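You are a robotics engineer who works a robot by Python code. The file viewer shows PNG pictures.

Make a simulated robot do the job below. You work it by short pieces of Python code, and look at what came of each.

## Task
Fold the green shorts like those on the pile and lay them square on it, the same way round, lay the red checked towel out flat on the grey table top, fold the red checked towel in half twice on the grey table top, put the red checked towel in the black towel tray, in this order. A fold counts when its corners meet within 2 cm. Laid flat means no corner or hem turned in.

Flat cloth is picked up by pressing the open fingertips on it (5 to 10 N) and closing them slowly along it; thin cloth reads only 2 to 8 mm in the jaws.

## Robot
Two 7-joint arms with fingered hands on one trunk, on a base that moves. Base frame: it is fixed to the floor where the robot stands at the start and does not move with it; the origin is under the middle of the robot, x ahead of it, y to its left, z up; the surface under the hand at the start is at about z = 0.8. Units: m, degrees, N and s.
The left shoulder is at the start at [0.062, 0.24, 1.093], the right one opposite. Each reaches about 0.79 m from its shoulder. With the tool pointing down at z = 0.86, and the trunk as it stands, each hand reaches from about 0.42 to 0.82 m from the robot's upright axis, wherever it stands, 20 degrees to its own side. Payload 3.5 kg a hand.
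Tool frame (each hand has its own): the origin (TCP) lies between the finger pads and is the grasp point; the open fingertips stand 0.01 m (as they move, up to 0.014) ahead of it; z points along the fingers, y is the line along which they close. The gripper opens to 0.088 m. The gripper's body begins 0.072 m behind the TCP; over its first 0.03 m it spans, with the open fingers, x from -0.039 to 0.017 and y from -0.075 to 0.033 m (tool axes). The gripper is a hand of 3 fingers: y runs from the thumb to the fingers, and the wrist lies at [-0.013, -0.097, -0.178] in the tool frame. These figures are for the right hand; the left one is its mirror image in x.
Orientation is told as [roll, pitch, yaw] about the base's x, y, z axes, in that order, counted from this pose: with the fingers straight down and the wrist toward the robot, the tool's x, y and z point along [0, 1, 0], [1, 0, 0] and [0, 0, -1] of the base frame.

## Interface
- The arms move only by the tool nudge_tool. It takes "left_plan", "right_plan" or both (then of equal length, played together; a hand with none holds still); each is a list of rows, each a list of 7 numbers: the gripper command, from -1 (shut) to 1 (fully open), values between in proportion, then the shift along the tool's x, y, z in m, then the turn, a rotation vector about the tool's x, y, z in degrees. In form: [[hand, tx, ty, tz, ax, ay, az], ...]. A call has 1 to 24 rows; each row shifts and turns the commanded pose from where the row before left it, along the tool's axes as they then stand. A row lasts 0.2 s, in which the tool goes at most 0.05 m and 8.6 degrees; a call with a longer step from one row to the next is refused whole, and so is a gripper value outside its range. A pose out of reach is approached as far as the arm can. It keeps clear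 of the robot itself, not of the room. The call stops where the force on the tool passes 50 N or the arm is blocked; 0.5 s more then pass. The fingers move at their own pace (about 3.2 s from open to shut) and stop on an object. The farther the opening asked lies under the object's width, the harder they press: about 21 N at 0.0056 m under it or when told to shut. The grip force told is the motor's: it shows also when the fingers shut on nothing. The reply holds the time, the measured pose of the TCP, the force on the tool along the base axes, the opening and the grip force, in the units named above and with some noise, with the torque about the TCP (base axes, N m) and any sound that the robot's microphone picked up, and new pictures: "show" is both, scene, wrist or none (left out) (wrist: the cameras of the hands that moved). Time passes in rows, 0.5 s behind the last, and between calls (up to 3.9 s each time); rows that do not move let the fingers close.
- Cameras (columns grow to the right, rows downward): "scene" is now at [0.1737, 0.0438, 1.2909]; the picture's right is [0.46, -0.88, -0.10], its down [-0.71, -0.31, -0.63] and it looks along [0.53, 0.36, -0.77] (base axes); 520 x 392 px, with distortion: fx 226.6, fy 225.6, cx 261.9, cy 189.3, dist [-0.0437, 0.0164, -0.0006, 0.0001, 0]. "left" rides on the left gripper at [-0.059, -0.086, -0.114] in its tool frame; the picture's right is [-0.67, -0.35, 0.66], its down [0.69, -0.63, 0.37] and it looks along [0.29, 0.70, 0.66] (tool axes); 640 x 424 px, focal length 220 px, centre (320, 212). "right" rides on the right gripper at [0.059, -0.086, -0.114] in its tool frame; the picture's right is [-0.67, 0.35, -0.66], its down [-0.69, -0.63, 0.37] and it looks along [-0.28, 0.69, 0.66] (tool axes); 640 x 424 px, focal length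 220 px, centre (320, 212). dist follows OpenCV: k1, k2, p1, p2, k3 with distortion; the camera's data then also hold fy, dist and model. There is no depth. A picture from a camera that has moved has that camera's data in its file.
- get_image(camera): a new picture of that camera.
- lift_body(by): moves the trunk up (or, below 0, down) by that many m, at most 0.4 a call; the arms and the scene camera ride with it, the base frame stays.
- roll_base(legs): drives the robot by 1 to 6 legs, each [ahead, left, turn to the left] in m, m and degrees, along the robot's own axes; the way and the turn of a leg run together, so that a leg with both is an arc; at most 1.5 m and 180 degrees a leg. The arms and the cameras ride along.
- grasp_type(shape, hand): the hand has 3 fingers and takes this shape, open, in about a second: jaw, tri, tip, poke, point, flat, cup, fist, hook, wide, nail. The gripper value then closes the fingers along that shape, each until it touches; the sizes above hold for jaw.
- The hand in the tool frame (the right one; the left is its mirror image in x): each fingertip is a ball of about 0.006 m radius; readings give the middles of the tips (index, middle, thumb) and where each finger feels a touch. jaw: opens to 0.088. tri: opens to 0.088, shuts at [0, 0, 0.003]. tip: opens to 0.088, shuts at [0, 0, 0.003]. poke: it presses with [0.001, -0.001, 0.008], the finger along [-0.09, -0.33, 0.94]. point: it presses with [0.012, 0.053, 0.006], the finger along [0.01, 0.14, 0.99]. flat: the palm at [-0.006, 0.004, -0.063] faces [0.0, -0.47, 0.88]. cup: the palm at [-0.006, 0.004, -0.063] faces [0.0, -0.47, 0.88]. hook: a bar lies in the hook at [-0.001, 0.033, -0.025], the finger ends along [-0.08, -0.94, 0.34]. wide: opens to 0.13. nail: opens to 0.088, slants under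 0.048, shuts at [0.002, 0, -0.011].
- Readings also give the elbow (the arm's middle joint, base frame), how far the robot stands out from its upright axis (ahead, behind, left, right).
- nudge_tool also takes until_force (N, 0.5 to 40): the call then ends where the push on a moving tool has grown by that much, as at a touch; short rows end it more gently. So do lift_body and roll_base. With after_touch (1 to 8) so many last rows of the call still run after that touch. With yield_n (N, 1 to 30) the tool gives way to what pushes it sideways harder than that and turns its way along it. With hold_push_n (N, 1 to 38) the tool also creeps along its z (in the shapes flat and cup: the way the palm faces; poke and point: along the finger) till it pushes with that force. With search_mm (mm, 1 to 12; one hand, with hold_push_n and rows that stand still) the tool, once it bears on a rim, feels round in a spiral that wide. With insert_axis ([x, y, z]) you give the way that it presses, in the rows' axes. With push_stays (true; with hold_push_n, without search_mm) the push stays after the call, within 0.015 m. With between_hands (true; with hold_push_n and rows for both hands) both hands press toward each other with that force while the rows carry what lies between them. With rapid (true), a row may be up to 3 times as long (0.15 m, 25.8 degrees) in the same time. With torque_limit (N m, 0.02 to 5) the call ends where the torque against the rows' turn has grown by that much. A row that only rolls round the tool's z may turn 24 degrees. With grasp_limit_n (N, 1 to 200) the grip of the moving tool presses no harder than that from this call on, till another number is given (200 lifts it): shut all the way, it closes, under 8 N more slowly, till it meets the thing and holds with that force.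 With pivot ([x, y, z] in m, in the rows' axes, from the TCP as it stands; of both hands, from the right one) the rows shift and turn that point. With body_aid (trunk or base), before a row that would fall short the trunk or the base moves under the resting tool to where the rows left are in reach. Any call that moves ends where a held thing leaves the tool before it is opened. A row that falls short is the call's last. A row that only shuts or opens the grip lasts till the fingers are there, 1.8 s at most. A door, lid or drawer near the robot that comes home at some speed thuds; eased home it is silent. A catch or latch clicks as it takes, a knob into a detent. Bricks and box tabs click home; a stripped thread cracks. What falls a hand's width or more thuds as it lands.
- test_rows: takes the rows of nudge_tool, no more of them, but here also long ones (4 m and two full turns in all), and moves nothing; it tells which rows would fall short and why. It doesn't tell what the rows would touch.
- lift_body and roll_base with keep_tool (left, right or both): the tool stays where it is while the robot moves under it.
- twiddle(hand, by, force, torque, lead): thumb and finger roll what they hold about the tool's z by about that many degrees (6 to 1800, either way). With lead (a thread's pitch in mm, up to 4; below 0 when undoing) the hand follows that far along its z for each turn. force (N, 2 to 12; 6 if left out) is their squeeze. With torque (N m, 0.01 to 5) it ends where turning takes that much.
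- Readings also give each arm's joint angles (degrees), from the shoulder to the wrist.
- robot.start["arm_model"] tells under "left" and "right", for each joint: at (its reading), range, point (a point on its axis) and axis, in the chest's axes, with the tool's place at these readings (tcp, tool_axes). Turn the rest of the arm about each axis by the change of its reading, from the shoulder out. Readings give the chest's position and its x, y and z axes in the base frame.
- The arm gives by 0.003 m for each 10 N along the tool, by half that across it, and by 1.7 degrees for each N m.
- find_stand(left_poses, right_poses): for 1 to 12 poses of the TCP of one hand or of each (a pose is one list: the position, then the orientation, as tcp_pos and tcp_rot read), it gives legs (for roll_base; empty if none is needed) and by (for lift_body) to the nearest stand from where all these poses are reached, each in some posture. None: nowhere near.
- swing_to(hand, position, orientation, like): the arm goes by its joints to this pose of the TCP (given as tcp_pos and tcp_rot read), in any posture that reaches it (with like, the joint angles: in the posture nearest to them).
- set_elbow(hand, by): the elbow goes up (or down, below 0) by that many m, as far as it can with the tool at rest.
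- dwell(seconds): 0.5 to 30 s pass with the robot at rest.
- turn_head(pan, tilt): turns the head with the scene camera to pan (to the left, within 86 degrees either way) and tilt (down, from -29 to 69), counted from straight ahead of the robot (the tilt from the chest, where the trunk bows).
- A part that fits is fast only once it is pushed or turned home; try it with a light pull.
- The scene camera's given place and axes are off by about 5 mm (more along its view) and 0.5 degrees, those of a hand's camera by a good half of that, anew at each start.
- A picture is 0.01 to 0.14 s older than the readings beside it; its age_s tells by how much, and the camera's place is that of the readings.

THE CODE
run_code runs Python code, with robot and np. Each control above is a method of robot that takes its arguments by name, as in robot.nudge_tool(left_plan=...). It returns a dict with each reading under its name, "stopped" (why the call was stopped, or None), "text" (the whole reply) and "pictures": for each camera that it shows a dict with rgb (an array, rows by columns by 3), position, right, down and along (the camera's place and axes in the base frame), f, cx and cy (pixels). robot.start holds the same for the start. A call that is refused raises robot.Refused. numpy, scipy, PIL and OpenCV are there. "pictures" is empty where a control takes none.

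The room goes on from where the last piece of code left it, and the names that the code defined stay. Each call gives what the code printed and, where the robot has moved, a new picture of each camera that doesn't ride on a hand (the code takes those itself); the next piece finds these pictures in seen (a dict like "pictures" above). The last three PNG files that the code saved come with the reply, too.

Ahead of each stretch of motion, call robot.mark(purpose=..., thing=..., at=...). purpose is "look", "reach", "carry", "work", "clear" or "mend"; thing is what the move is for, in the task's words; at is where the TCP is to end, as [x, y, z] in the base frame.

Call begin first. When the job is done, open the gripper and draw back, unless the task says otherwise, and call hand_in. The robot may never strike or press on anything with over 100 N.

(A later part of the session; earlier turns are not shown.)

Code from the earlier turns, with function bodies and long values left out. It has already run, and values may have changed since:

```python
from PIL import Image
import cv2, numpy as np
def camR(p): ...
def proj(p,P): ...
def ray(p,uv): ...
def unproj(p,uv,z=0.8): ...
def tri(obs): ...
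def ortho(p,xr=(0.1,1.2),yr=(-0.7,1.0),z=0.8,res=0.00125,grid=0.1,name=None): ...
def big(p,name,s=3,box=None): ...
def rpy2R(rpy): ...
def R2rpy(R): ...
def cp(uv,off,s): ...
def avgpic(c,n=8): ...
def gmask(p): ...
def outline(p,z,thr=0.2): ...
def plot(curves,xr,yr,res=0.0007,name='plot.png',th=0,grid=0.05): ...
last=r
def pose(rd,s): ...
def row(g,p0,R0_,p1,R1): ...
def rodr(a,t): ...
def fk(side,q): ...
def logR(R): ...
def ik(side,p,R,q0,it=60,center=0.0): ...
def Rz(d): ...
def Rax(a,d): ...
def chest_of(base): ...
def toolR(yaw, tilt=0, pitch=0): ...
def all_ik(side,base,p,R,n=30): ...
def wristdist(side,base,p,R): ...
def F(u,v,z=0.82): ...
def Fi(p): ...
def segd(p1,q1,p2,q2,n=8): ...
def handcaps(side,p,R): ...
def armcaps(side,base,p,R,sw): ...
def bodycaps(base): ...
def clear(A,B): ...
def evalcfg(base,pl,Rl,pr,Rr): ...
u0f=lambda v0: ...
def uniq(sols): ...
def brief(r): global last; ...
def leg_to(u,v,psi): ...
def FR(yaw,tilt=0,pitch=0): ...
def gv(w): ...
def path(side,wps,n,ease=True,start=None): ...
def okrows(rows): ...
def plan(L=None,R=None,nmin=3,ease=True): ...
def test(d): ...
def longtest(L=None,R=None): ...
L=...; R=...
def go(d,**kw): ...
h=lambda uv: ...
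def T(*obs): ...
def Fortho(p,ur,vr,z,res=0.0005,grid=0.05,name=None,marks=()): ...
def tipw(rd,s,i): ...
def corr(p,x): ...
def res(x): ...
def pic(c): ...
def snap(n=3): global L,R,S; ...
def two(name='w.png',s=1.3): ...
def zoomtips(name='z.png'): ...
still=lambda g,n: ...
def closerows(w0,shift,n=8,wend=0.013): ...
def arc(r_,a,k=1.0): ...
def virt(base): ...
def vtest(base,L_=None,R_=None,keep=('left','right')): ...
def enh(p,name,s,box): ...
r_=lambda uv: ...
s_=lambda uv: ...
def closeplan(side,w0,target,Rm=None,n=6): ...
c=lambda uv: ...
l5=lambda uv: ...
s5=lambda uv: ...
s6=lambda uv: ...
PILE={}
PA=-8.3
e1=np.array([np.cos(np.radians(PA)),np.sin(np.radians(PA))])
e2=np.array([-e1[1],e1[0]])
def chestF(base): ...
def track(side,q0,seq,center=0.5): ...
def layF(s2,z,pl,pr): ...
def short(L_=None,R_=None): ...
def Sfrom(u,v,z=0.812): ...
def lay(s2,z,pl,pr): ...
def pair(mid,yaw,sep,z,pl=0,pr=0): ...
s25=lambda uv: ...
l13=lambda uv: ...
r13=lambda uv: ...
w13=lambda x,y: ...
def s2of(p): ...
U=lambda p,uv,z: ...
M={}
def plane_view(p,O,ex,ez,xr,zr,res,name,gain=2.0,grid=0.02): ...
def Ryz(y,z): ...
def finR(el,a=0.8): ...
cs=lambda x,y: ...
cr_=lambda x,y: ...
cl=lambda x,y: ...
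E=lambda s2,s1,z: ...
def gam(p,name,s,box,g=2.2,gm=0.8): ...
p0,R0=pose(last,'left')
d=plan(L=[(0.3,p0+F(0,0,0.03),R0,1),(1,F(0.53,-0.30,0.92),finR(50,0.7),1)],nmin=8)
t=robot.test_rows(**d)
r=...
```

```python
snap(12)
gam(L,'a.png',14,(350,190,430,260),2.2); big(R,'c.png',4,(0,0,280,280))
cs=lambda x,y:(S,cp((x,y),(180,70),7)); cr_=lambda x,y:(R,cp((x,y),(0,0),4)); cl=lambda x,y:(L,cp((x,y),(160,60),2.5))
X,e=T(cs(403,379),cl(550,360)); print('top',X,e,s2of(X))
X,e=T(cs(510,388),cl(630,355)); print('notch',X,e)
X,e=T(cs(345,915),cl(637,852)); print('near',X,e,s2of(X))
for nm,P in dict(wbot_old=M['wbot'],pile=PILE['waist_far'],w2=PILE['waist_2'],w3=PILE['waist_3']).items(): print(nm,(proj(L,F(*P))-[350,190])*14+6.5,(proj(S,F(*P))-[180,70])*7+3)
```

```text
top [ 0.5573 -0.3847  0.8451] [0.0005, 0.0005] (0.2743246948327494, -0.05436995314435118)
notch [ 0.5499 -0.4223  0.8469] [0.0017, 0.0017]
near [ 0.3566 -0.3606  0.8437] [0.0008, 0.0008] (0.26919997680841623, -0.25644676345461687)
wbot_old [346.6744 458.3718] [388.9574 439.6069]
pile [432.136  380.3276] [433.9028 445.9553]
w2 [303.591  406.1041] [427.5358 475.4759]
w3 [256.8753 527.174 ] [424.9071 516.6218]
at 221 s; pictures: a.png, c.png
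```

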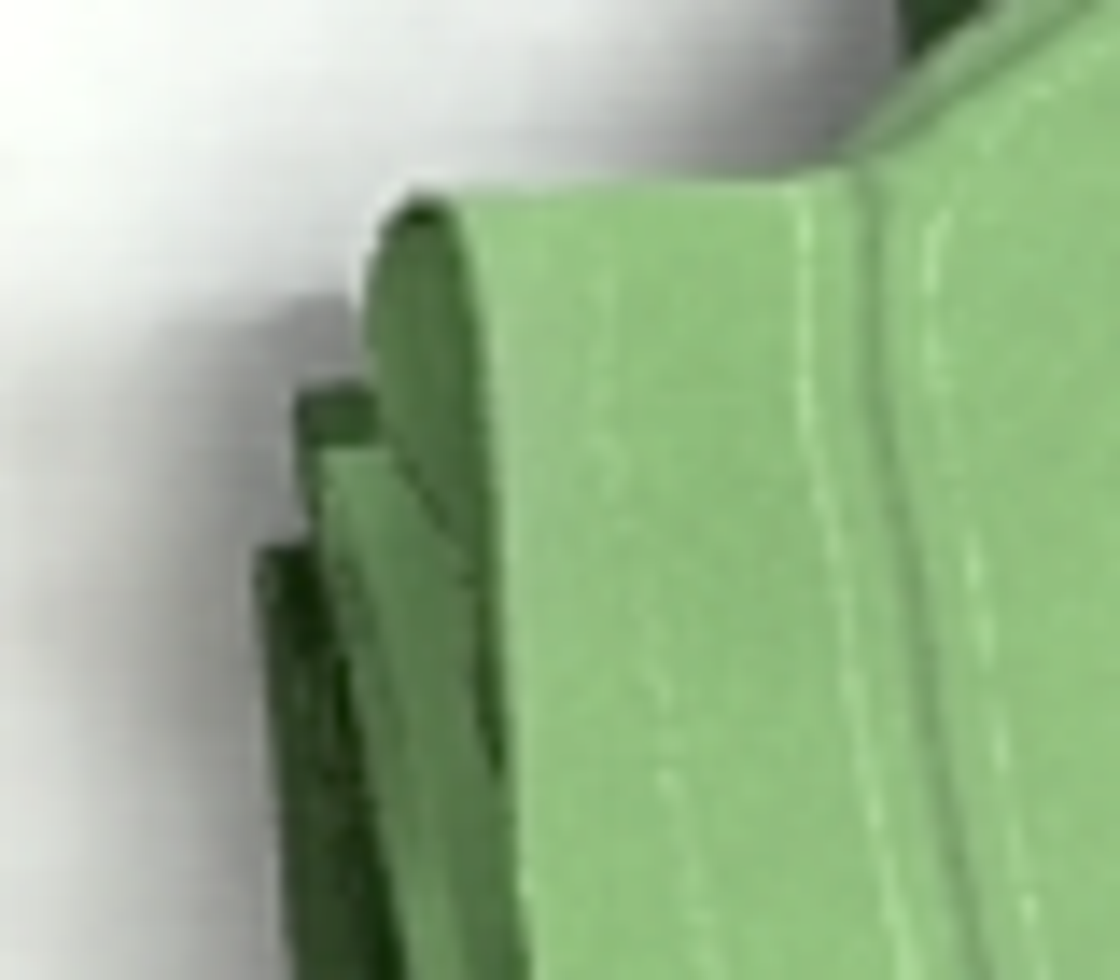

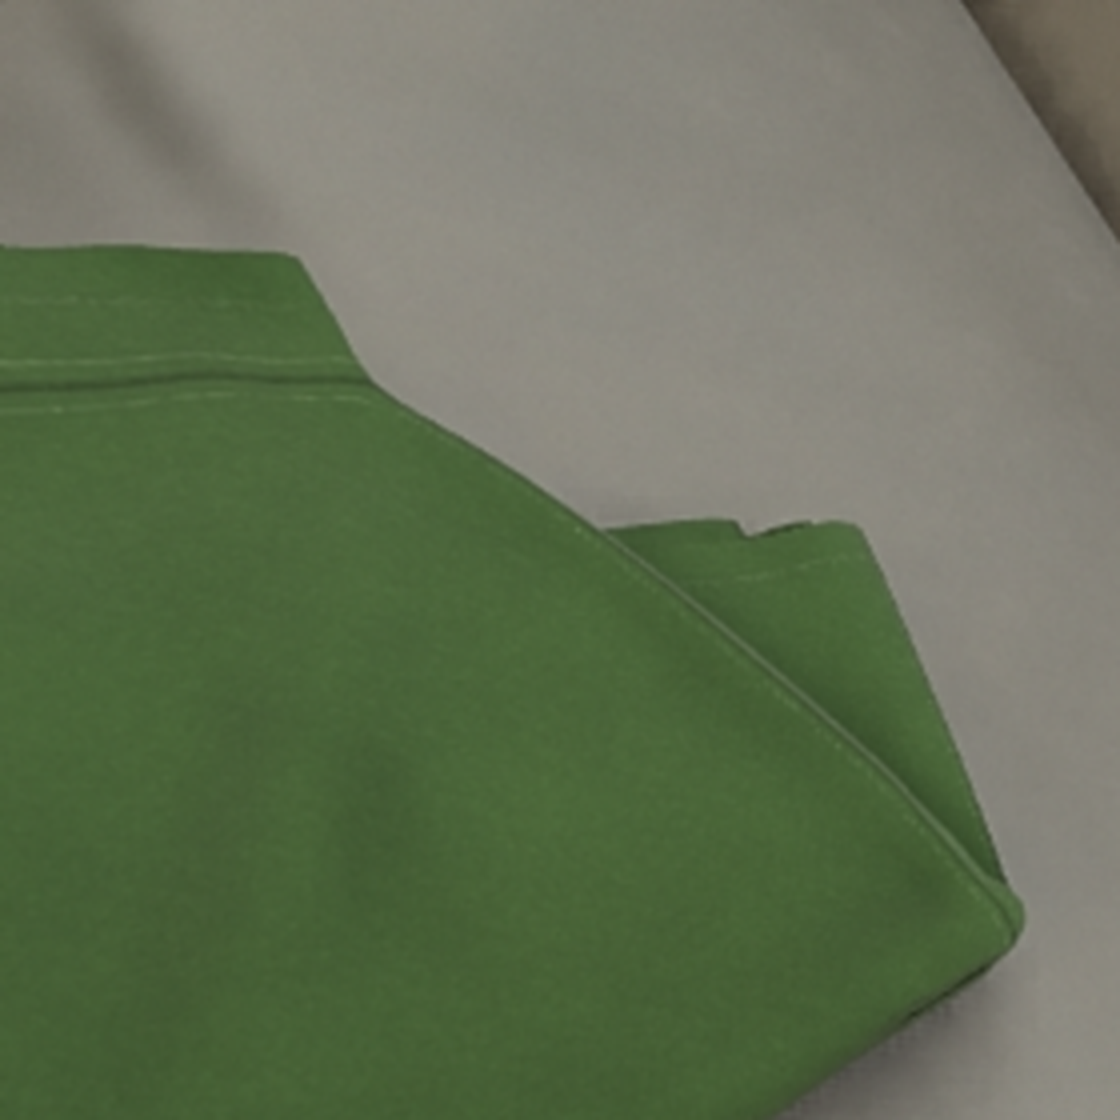

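```python
PL_=E(0.249,-0.133,0.852); PR_=E(0.152,0.026,0.852); RL_=FR(PA); RR_=FR(45)
robot.mark(purpose="mend",thing="top waist corner and top hem corner of the green shorts",at=[float(x) for x in E(0.178,0.007,0.845)])
d=plan(L=[(0.72,E(0.255,-0.128,0.89),RL_,1),(1,PL_,RL_,1)],R=[(0.72,E(0.145,0.024,0.895),RR_,-1),(1,PR_,RR_,-1)],nmin=14)
t=robot.test_rows(**d); print(len(d['left_plan']),t['text'].split('\n')[0:3])
if 'every row' in t['text']:
    r=go(d)
    r=go(dict(left_plan=still(1,5),right_plan=still(-1,5)),hold_push_n=4.5)
    print([l for l in r['text'].split('\n') if 'fingertips' in l or 'touch' in l])
    snap(6); two('a.png'); big(S,'c.png',7,(180,70,380,230))
```

```text
14 ['every row is in reach', 'left fingertips at the last pose, as now bent (base frame): [[0.634, -0.207, 0.85], [0.632, -0.194, 0.85], [0.533, -0.224, 0.851]]', 'right fingertips at the last pose, as now bent (base frame): [[0.77, -0.241, 0.849], [0.782, -0.248, 0.849], [0.745, -0.309, 0.849]]']
L F [ 0.4758 -0.3978  0.8517] rot [-0.3, 0.1, 11.6] f [-0.9, 0.3, 0.4] w 0.087 gf 0.1 q [93.3, 44.9, -85.1, 121.6, 75.4, -99.1, 130.8]
R F [ 0.6196 -0.5178  0.8518] rot [-0.1, -0.1, 64.7] f [-0.9, -1.2, 1.0] w 0.0 gf 20.8 q [72.1, 38.5, -47.8, 79.4, 88.8, -72.9, 17.9]
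base F [ 0.0012 -0.3963] -4.9 chest [0.171, -0.362, 1.0941] head [0.0, 52.0] t 224.4 stopped None
  >> left joints allow a turn about the tool's z of: [180.0, -30.0]
  >> right joints allow a turn about the tool's z of: [120.0, -60.0]
L F [ 0.4757 -0.398   0.8478] rot [-0.2, 0.0, 11.6] f [0.9, 1.8, 2.3] w 0.087 gf 0.1 q [92.8, 44.6, -85.4, 121.2, 74.6, -98.9, 130.7]
R F [ 0.6199 -0.5183  0.8473] rot [-0.2, -0.1, 64.7] f [-1.1, -0.9, 3.2] w 0.0 gf 21.2 q [71.7, 38.2, -47.8, 78.9, 88.3, -72.3, 17.3]
base F [ 0.0012 -0.3963] -4.9 chest [0.1702, -0.3621, 1.0942] head [0.0, 52.0] t 225.9 stopped None
  >> left_mean force: [0.11, 1.48, 1.48]
  >> right_mean force: [-1.14, -1.09, 1.4]
  >> left joints allow a turn about the tool's z of: [180.0, -30.0]
  >> right joints allow a turn about the tool's z of: [120.0, -60.0]
['left_fingertips: [[-0.0052, 0.048, 0.0023], [0.0094, 0.0501, 0.0033], [-0.0002, -0.051, 0.0005]]', 'right_fingertips: [[0.0055, -0.0022, 0.0018], [-0.0079, 0.0017, 0.0025], [-0.0005, 0.0, -0.0002]]']
at 226 s; pictures: scene, a.png, c.png
```

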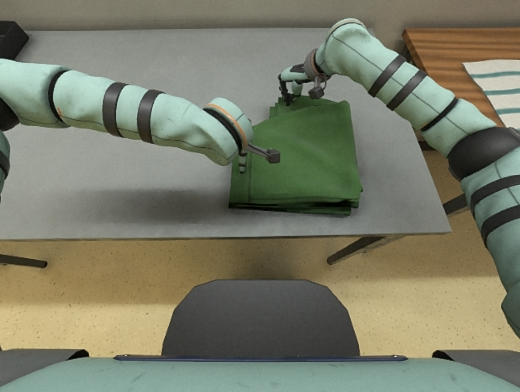

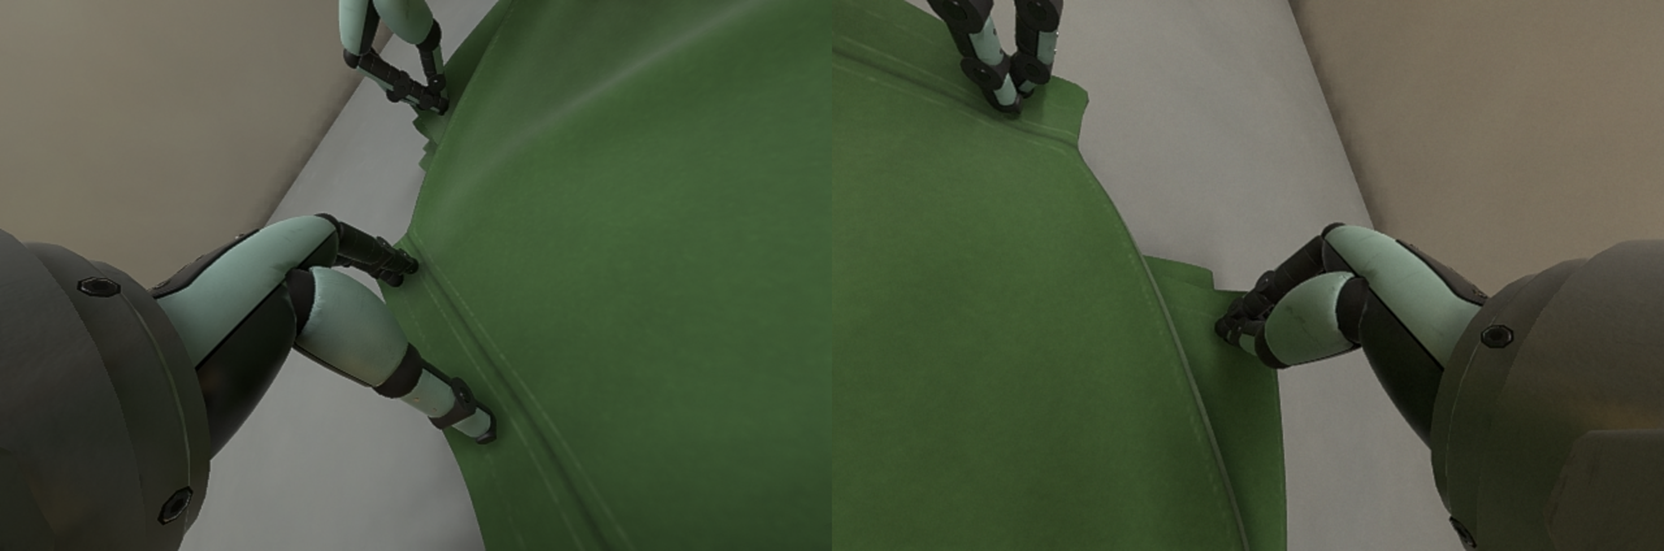

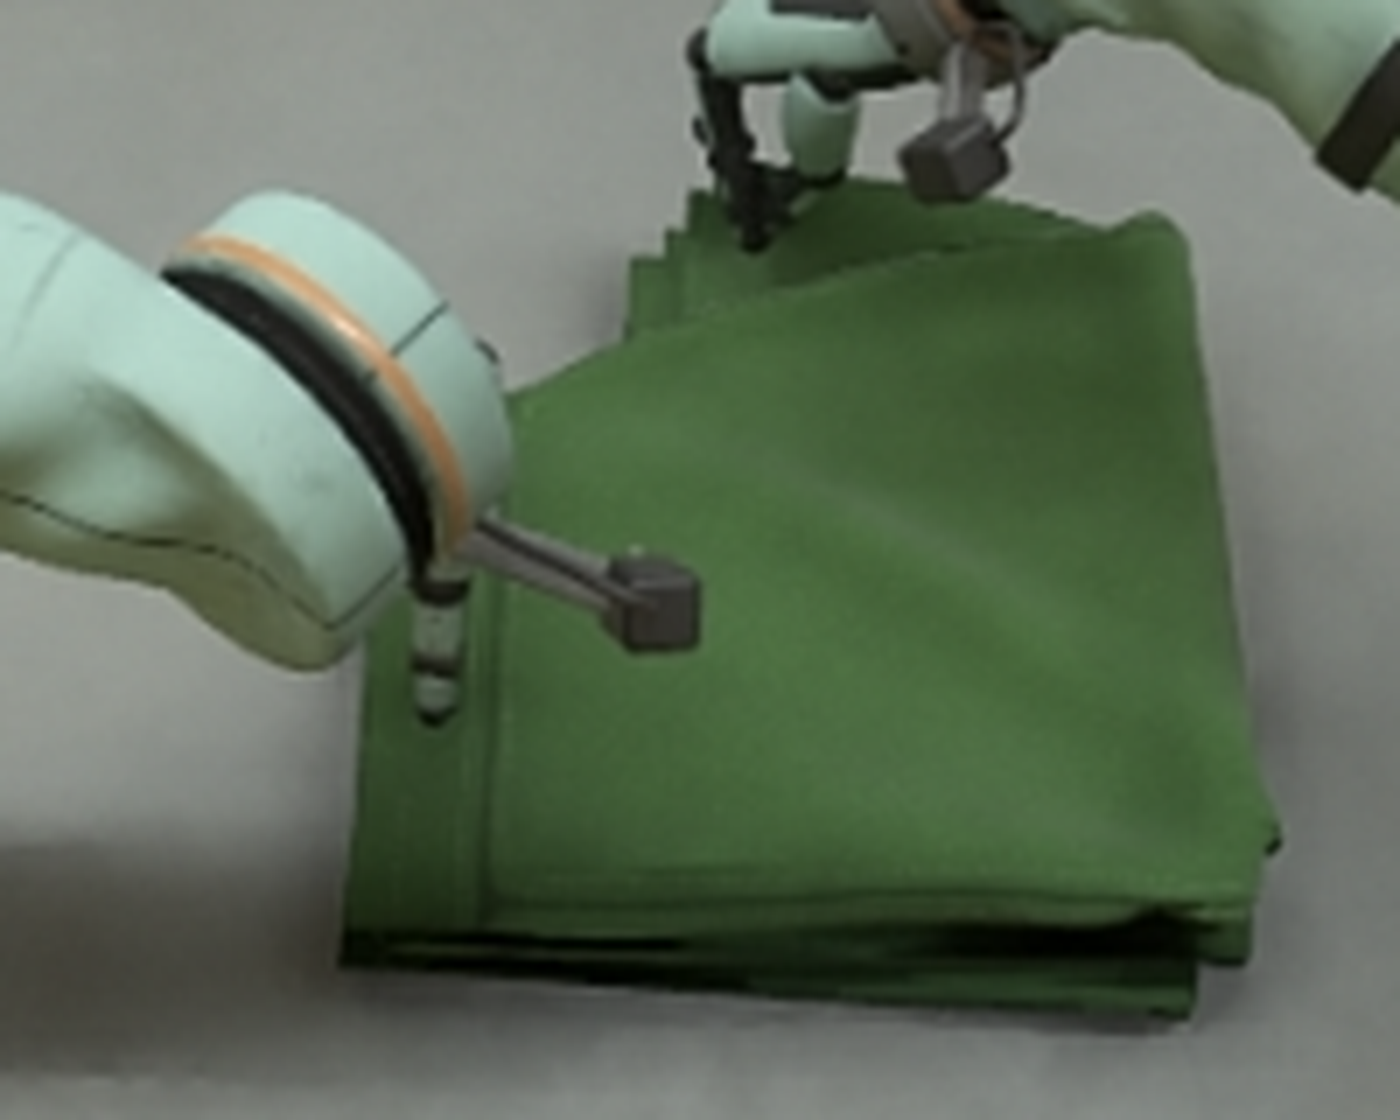

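```python
n=7
dl=RL_.T@F(*(-0.020*e1),0)/n; dr=RR_.T@F(*(0.026*e2-0.016*e1),0)/n
r=go(dict(left_plan=still(1,2)+[[1,*map(float,dl),0,0,0]]*n+still(1,1),right_plan=still(-1,2)+[[-1,*map(float,dr),0,0,0]]*n+still(-1,1)),hold_push_n=5)
snap(6); two('a.png'); big(S,'c.png',7,(180,70,380,230))
```

```text
L F [ 0.4563 -0.3958  0.846 ] rot [-0.3, -0.3, 11.6] f [2.3, 3.1, 5.3] w 0.0784 gf 0.0 q [92.7, 44.5, -86.4, 125.2, 74.7, -101.9, 135.5]
R F [ 0.6076 -0.4912  0.8441] rot [-0.2, -0.1, 64.6] f [1.6, -3.8, 4.3] w 0.0 gf 20.8 q [71.9, 36.3, -49.5, 81.7, 84.9, -72.5, 22.8]
base F [ 0.0012 -0.3963] -4.9 chest [0.1701, -0.3629, 1.0942] head [0.0, 52.0] t 228.3 stopped None
  >> left joints allow a turn about the tool's z of: [190.0, -30.0]
  >> right joints allow a turn about the tool's z of: [140.0, -60.0]
at 229 s; pictures: scene, a.png, c.png
```

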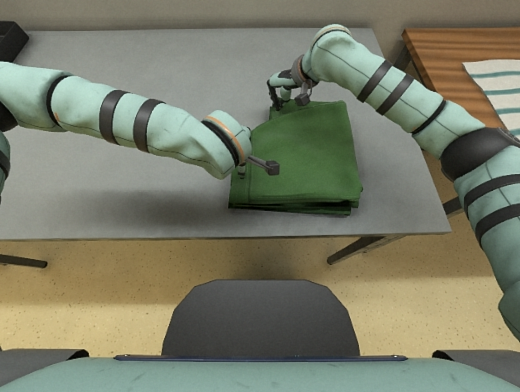

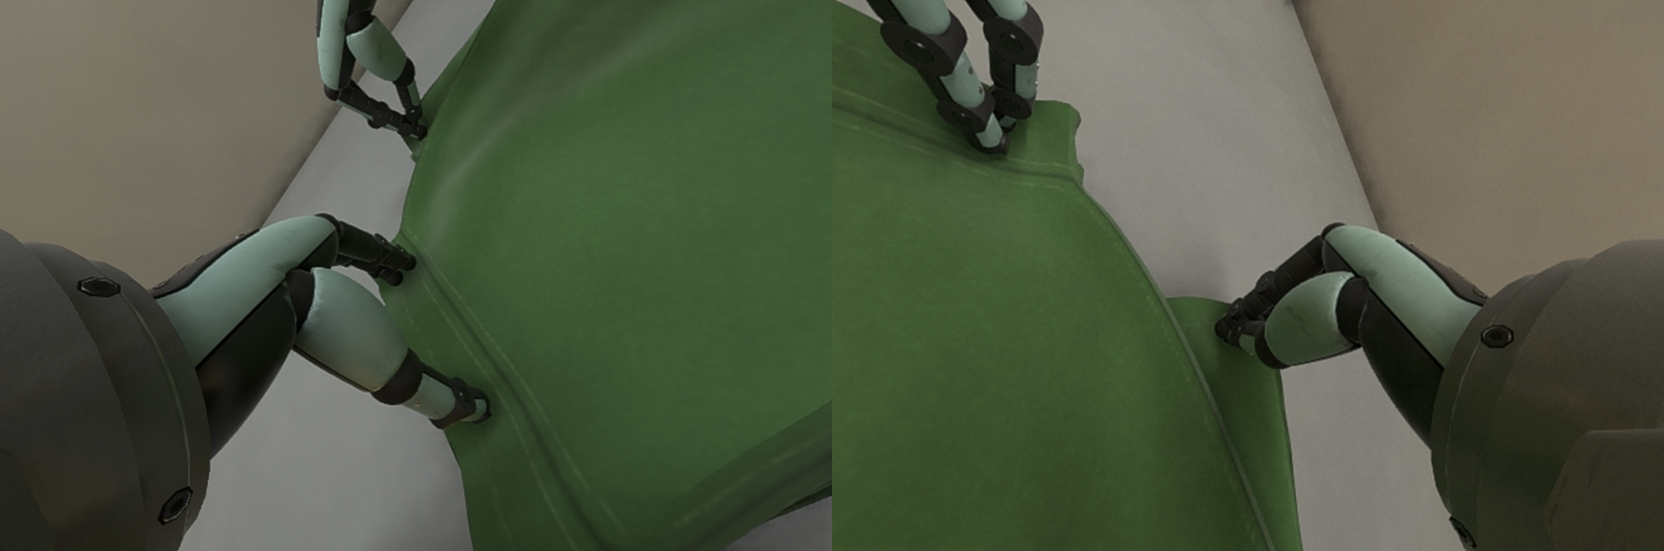

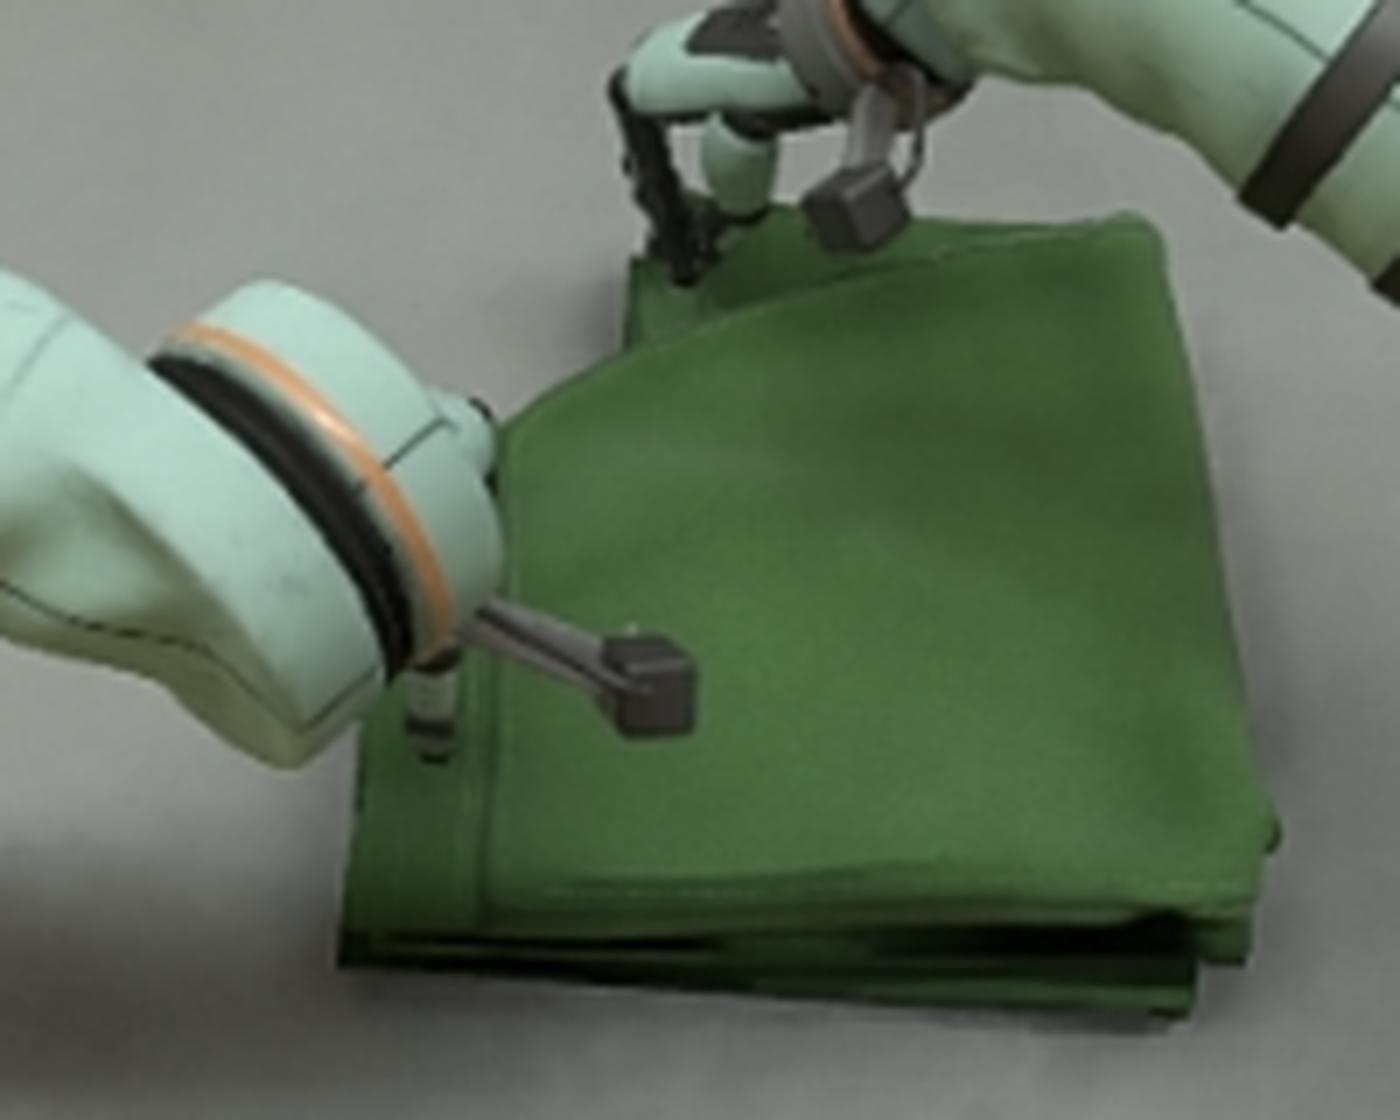

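```python
pl_,Rl_=pose(last,'left'); pr_,Rr_=pose(last,'right')
robot.mark(purpose="clear",thing="green shorts on the pile",at=[float(x) for x in F(0.60,-0.30,0.95)])
d=plan(L=[(0.3,pl_+F(0,0,0.03),Rl_,1),(1,F(0.61,-0.30,0.95),FR(-25),gv(0.06))],R=[(0.3,pr_+F(0,0,0.03),Rr_,-1),(1,F(0.60,-0.60,0.97),FR(40),gv(0.06))],nmin=9)
t=robot.test_rows(**d); print(len(d['left_plan']),t['text'].split('\n')[0:1])
if 'every row' in t['text']:
    r=go(d)
    snap(12); two('a.png'); big(S,'c.png',7,(180,70,380,230))
```

```text
9 ['every row is in reach']
L F [ 0.6101 -0.3012  0.9479] rot [0.1, 0.2, -4.9] f [-0.4, 2.9, -0.7] w 0.0604 gf 0.0 q [91.5, 63.3, -69.8, 101.6, 89.8, -72.8, 65.1]
R F [ 0.6004 -0.5985  0.9676] rot [0.4, 0.2, 60.0] f [-0.5, 0.8, -1.9] w 0.0604 gf 0.0 q [77.5, 54.3, -42.3, 88.4, 104.7, -84.9, 25.6]
base F [ 0.0012 -0.3963] -4.9 chest [0.1711, -0.3618, 1.0941] head [0.0, 52.0] t 231.7 stopped None
  >> left joints allow a turn about the tool's z of: [110.0, -110.0]
  >> right joints allow a turn about the tool's z of: [140.0, -80.0]
at 232 s; pictures: scene, a.png, c.png
```

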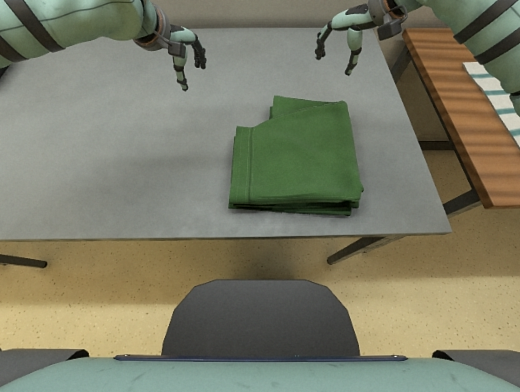

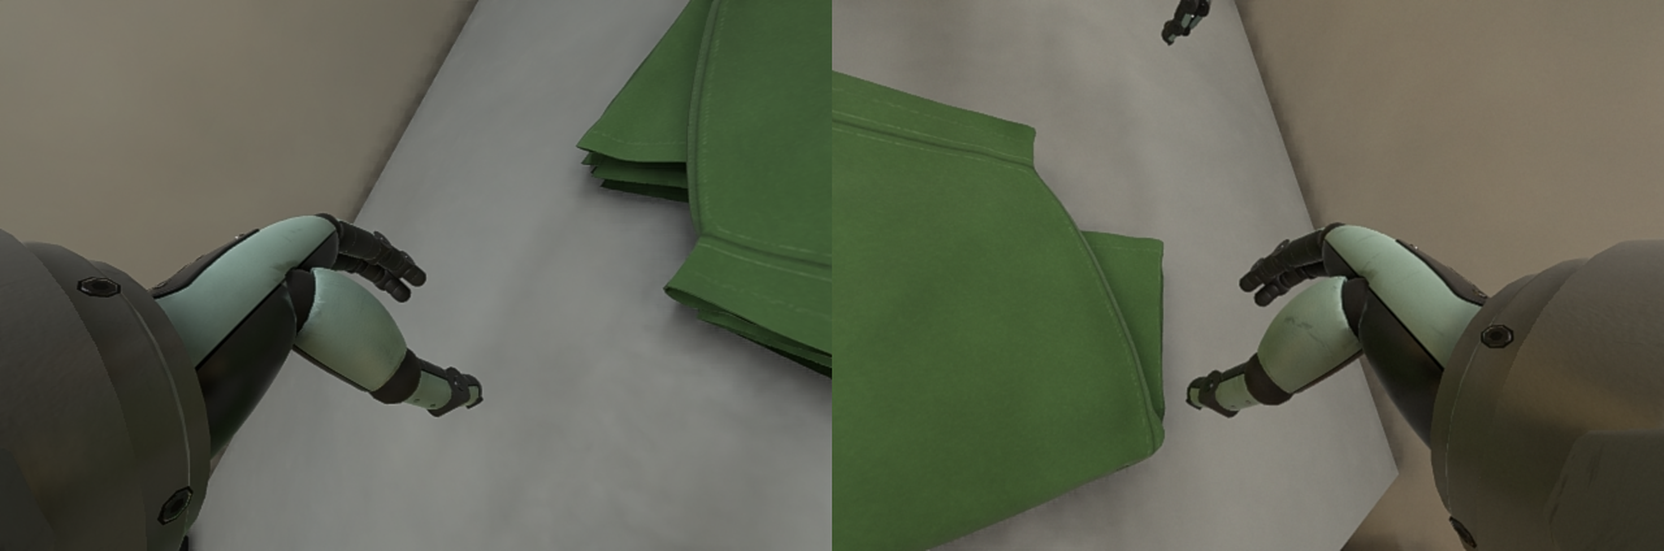

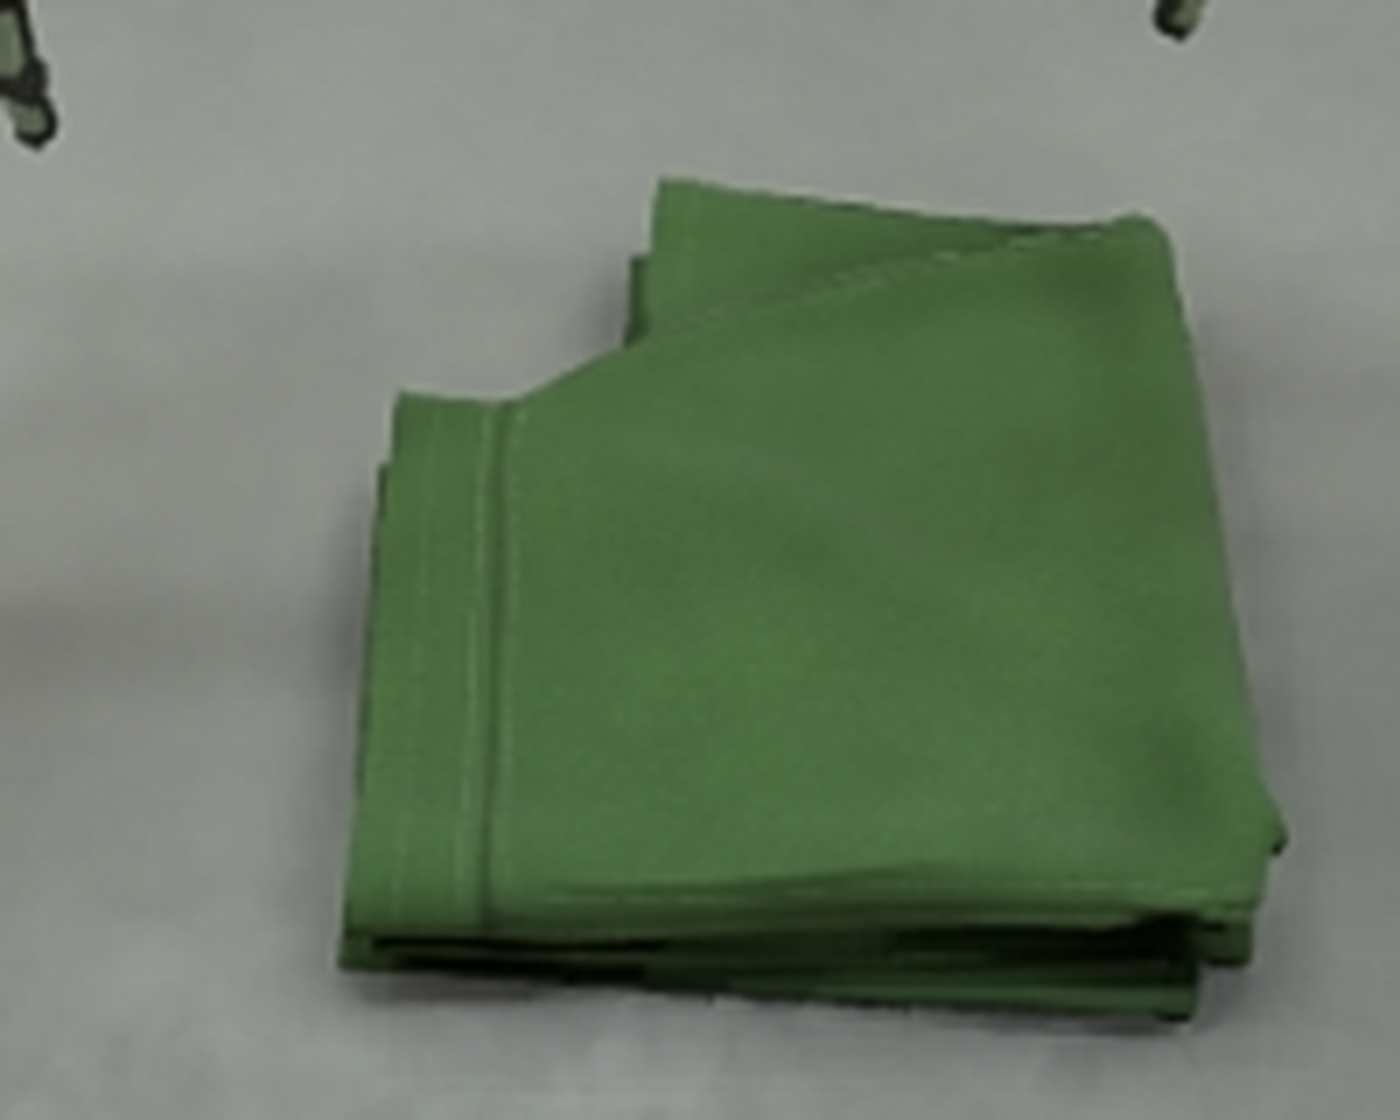

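```python
gam(L,'a.png',7,(430,90,640,300),2.2); gam(R,'b.png',6,(110,70,290,230),2.0)
cs=lambda x,y:(S,cp((x,y),(180,70),7))
for nm,P in dict(wbot_old=M['wbot'],pile=PILE['waist_far'],w2=PILE['waist_2'],w3=PILE['waist_3'],hA=PILE['hem_top'],hB=PILE['hem_2'],hlow=M['hem2']).items(): print(nm,((proj(L,F(*P))-[430,90])*7+3).round(),((proj(S,F(*P))-[180,70])*7+3).round())
```

```text
wbot_old [ 655. 1027.] [389. 440.]
pile [667. 926.] [434. 447.]
w2 [653. 994.] [427. 476.]
w3 [ 748. 1065.] [425. 517.]
hA [188. 327.] [635. 259.]
hB [127. 253.] [669. 229.]
hlow [136. 122.] [689. 186.]
at 232 s; pictures: a.png, b.png
```

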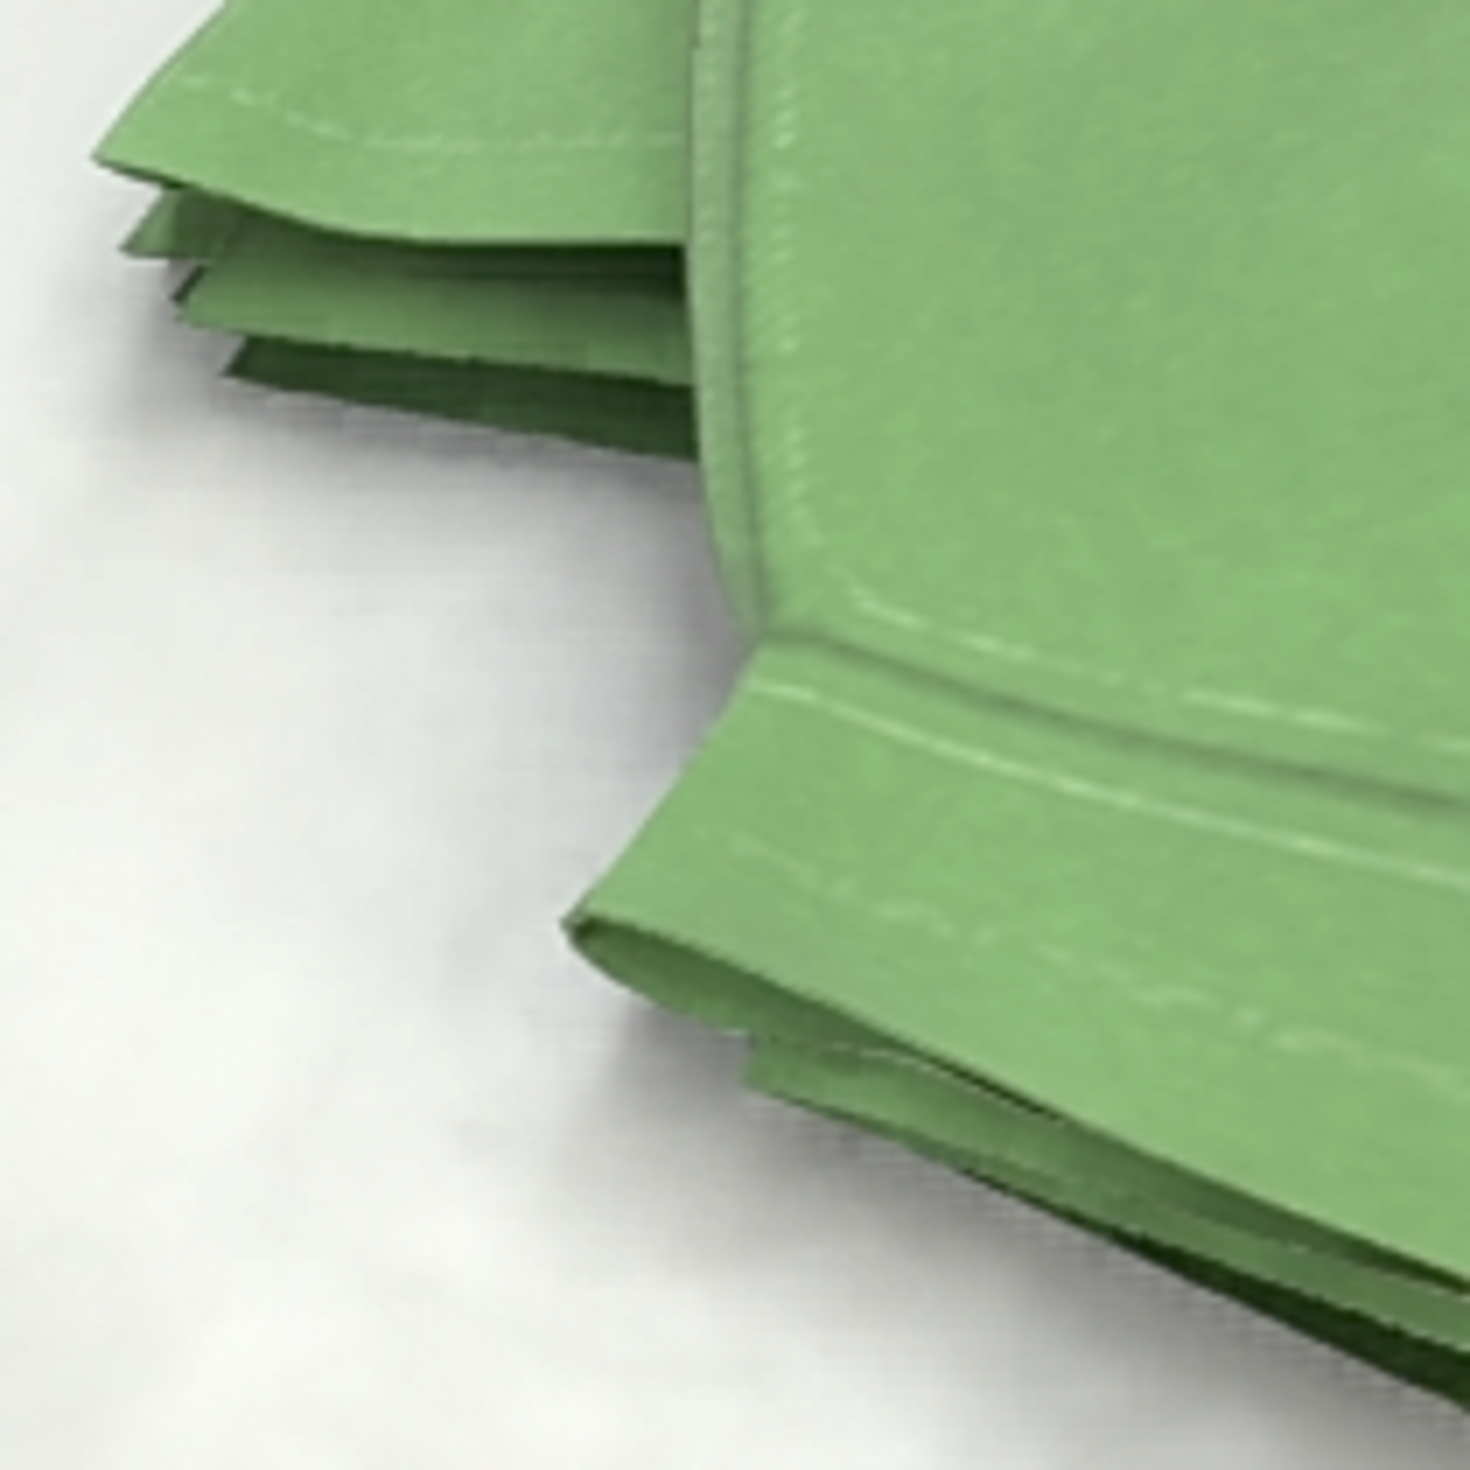

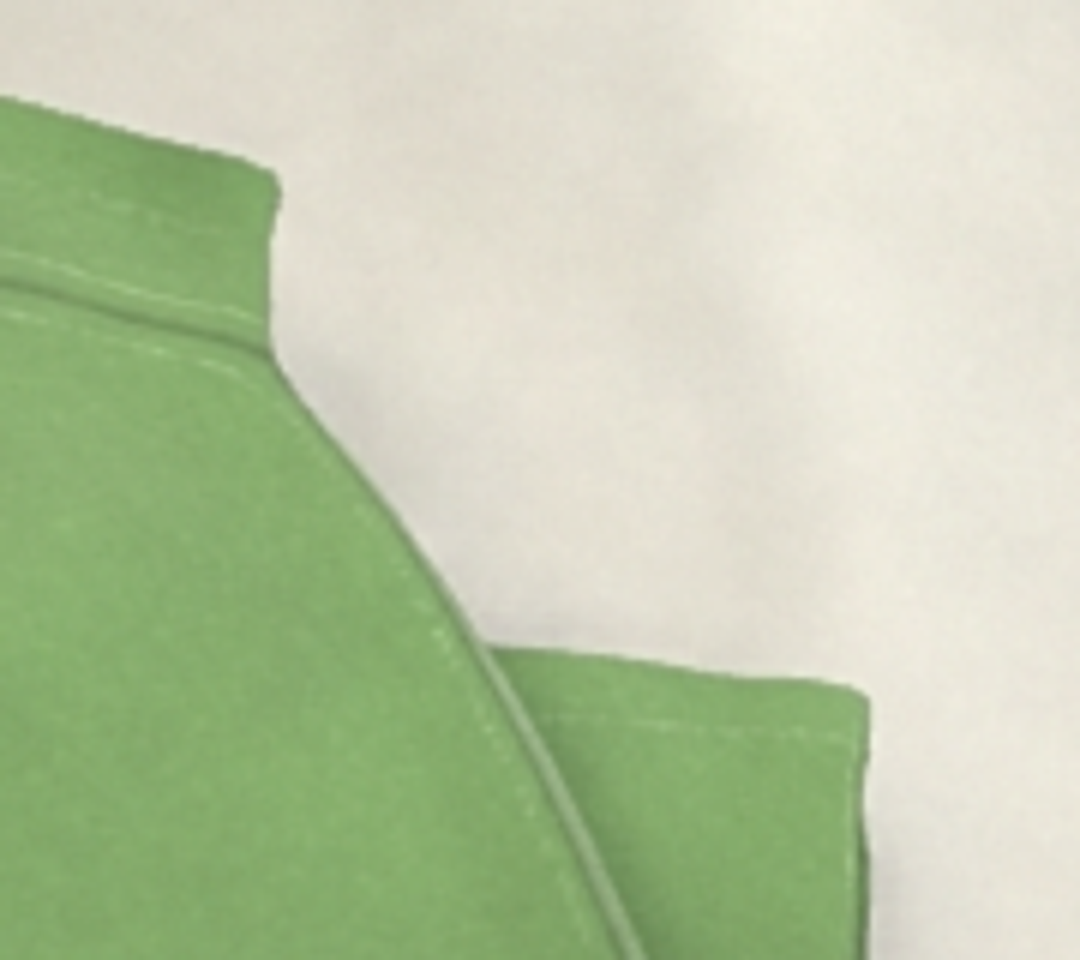

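```python
cl=lambda x,y:(L,cp((x,y),(430,90),7)); cr_=lambda x,y:(R,cp((x,y),(110,70),6))
Xt,e=T(cs(398,392),cl(563,922),cr_(278,178)); print('top',Xt,e,s2of(Xt))
Xb,e=T(cs(379,465),cl(746,1085)); print('bot',Xb,e,s2of(Xb))
Xh,e=T(cs(660,179),cl(93,155),cr_(868,693)); print('hem',Xh,e,s2of(Xh))
print(Xt-Xb)
for z in (0.828,0.833,0.838): print(U(*cl(746,1085),z))
```

```text
top [ 0.5473 -0.3826  0.8497] [0.0002, 0.0007, 0.0007] (0.2749591369797845, -0.06456835905714292)
bot [ 0.5303 -0.3745  0.833 ] [0.0005, 0.0005] (0.2805202404542266, -0.0825595826994233)
hem [ 0.6433 -0.4839  0.8492] [0.0009, 0.0011, 0.0004] (0.18857836984319132, 0.04504939985487671)
[ 0.017  -0.0081  0.0167]
[ 0.5309 -0.3763  0.828 ]
[ 0.5305 -0.375   0.833 ]
[ 0.53   -0.3737  0.838 ]
at 232 s; pictures: none, as the robot has not moved
```

```python
G=F(0.539,-0.393,0.854); Rg=finR(36)
pre=G+F(0.024,0.032,0.004)
robot.mark(purpose="mend",thing="upper waist corner of the green shorts",at=[float(x) for x in G])
d=plan(L=[(0.72,pre,Rg,gv(0.03)),(1,G,Rg,gv(0.03))],nmin=12)
t=robot.test_rows(**d); print(len(d['left_plan']),t['text'].split('\n')[0:2])
if 'every row' in t['text']:
    r=go(d)
    snap(8); gam(L,'a.png',5,(240,160,460,340),1.8); big(S,'b.png',7,(180,70,380,230)); big(R,'c.png',5,(60,20,260,200))
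```

```text
18 ['every row is in reach', 'left fingertips at the last pose, as now bent (base frame): [[0.663, -0.183, 0.826], [0.651, -0.178, 0.82], [0.618, -0.196, 0.883]]']
L F [ 0.5384 -0.3918  0.854 ] rot [-52.3, 53.9, 20.3] f [0.5, 6.3, -1.3] w 0.0288 gf 0.0 q [77.1, 53.9, -70.8, 88.9, 126.3, -59.6, 98.8]
R F [ 0.6004 -0.5983  0.9676] rot [0.4, 0.2, 60.0] f [-0.4, 0.8, -1.8] w 0.0604 gf 0.1 q [77.4, 54.3, -42.3, 88.4, 104.7, -84.9, 25.6]
base F [ 0.0012 -0.3963] -4.9 chest [0.171, -0.3617, 1.0941] head [0.0, 52.0] t 235.5 stopped None
  >> left_touch: [-, [0.0099, 0.0237, 0.0068], -]
  >> left joints allow a turn about the tool's z of: [130.0, -60.0]
at 236 s; pictures: scene, a.png, b.png, c.png
```

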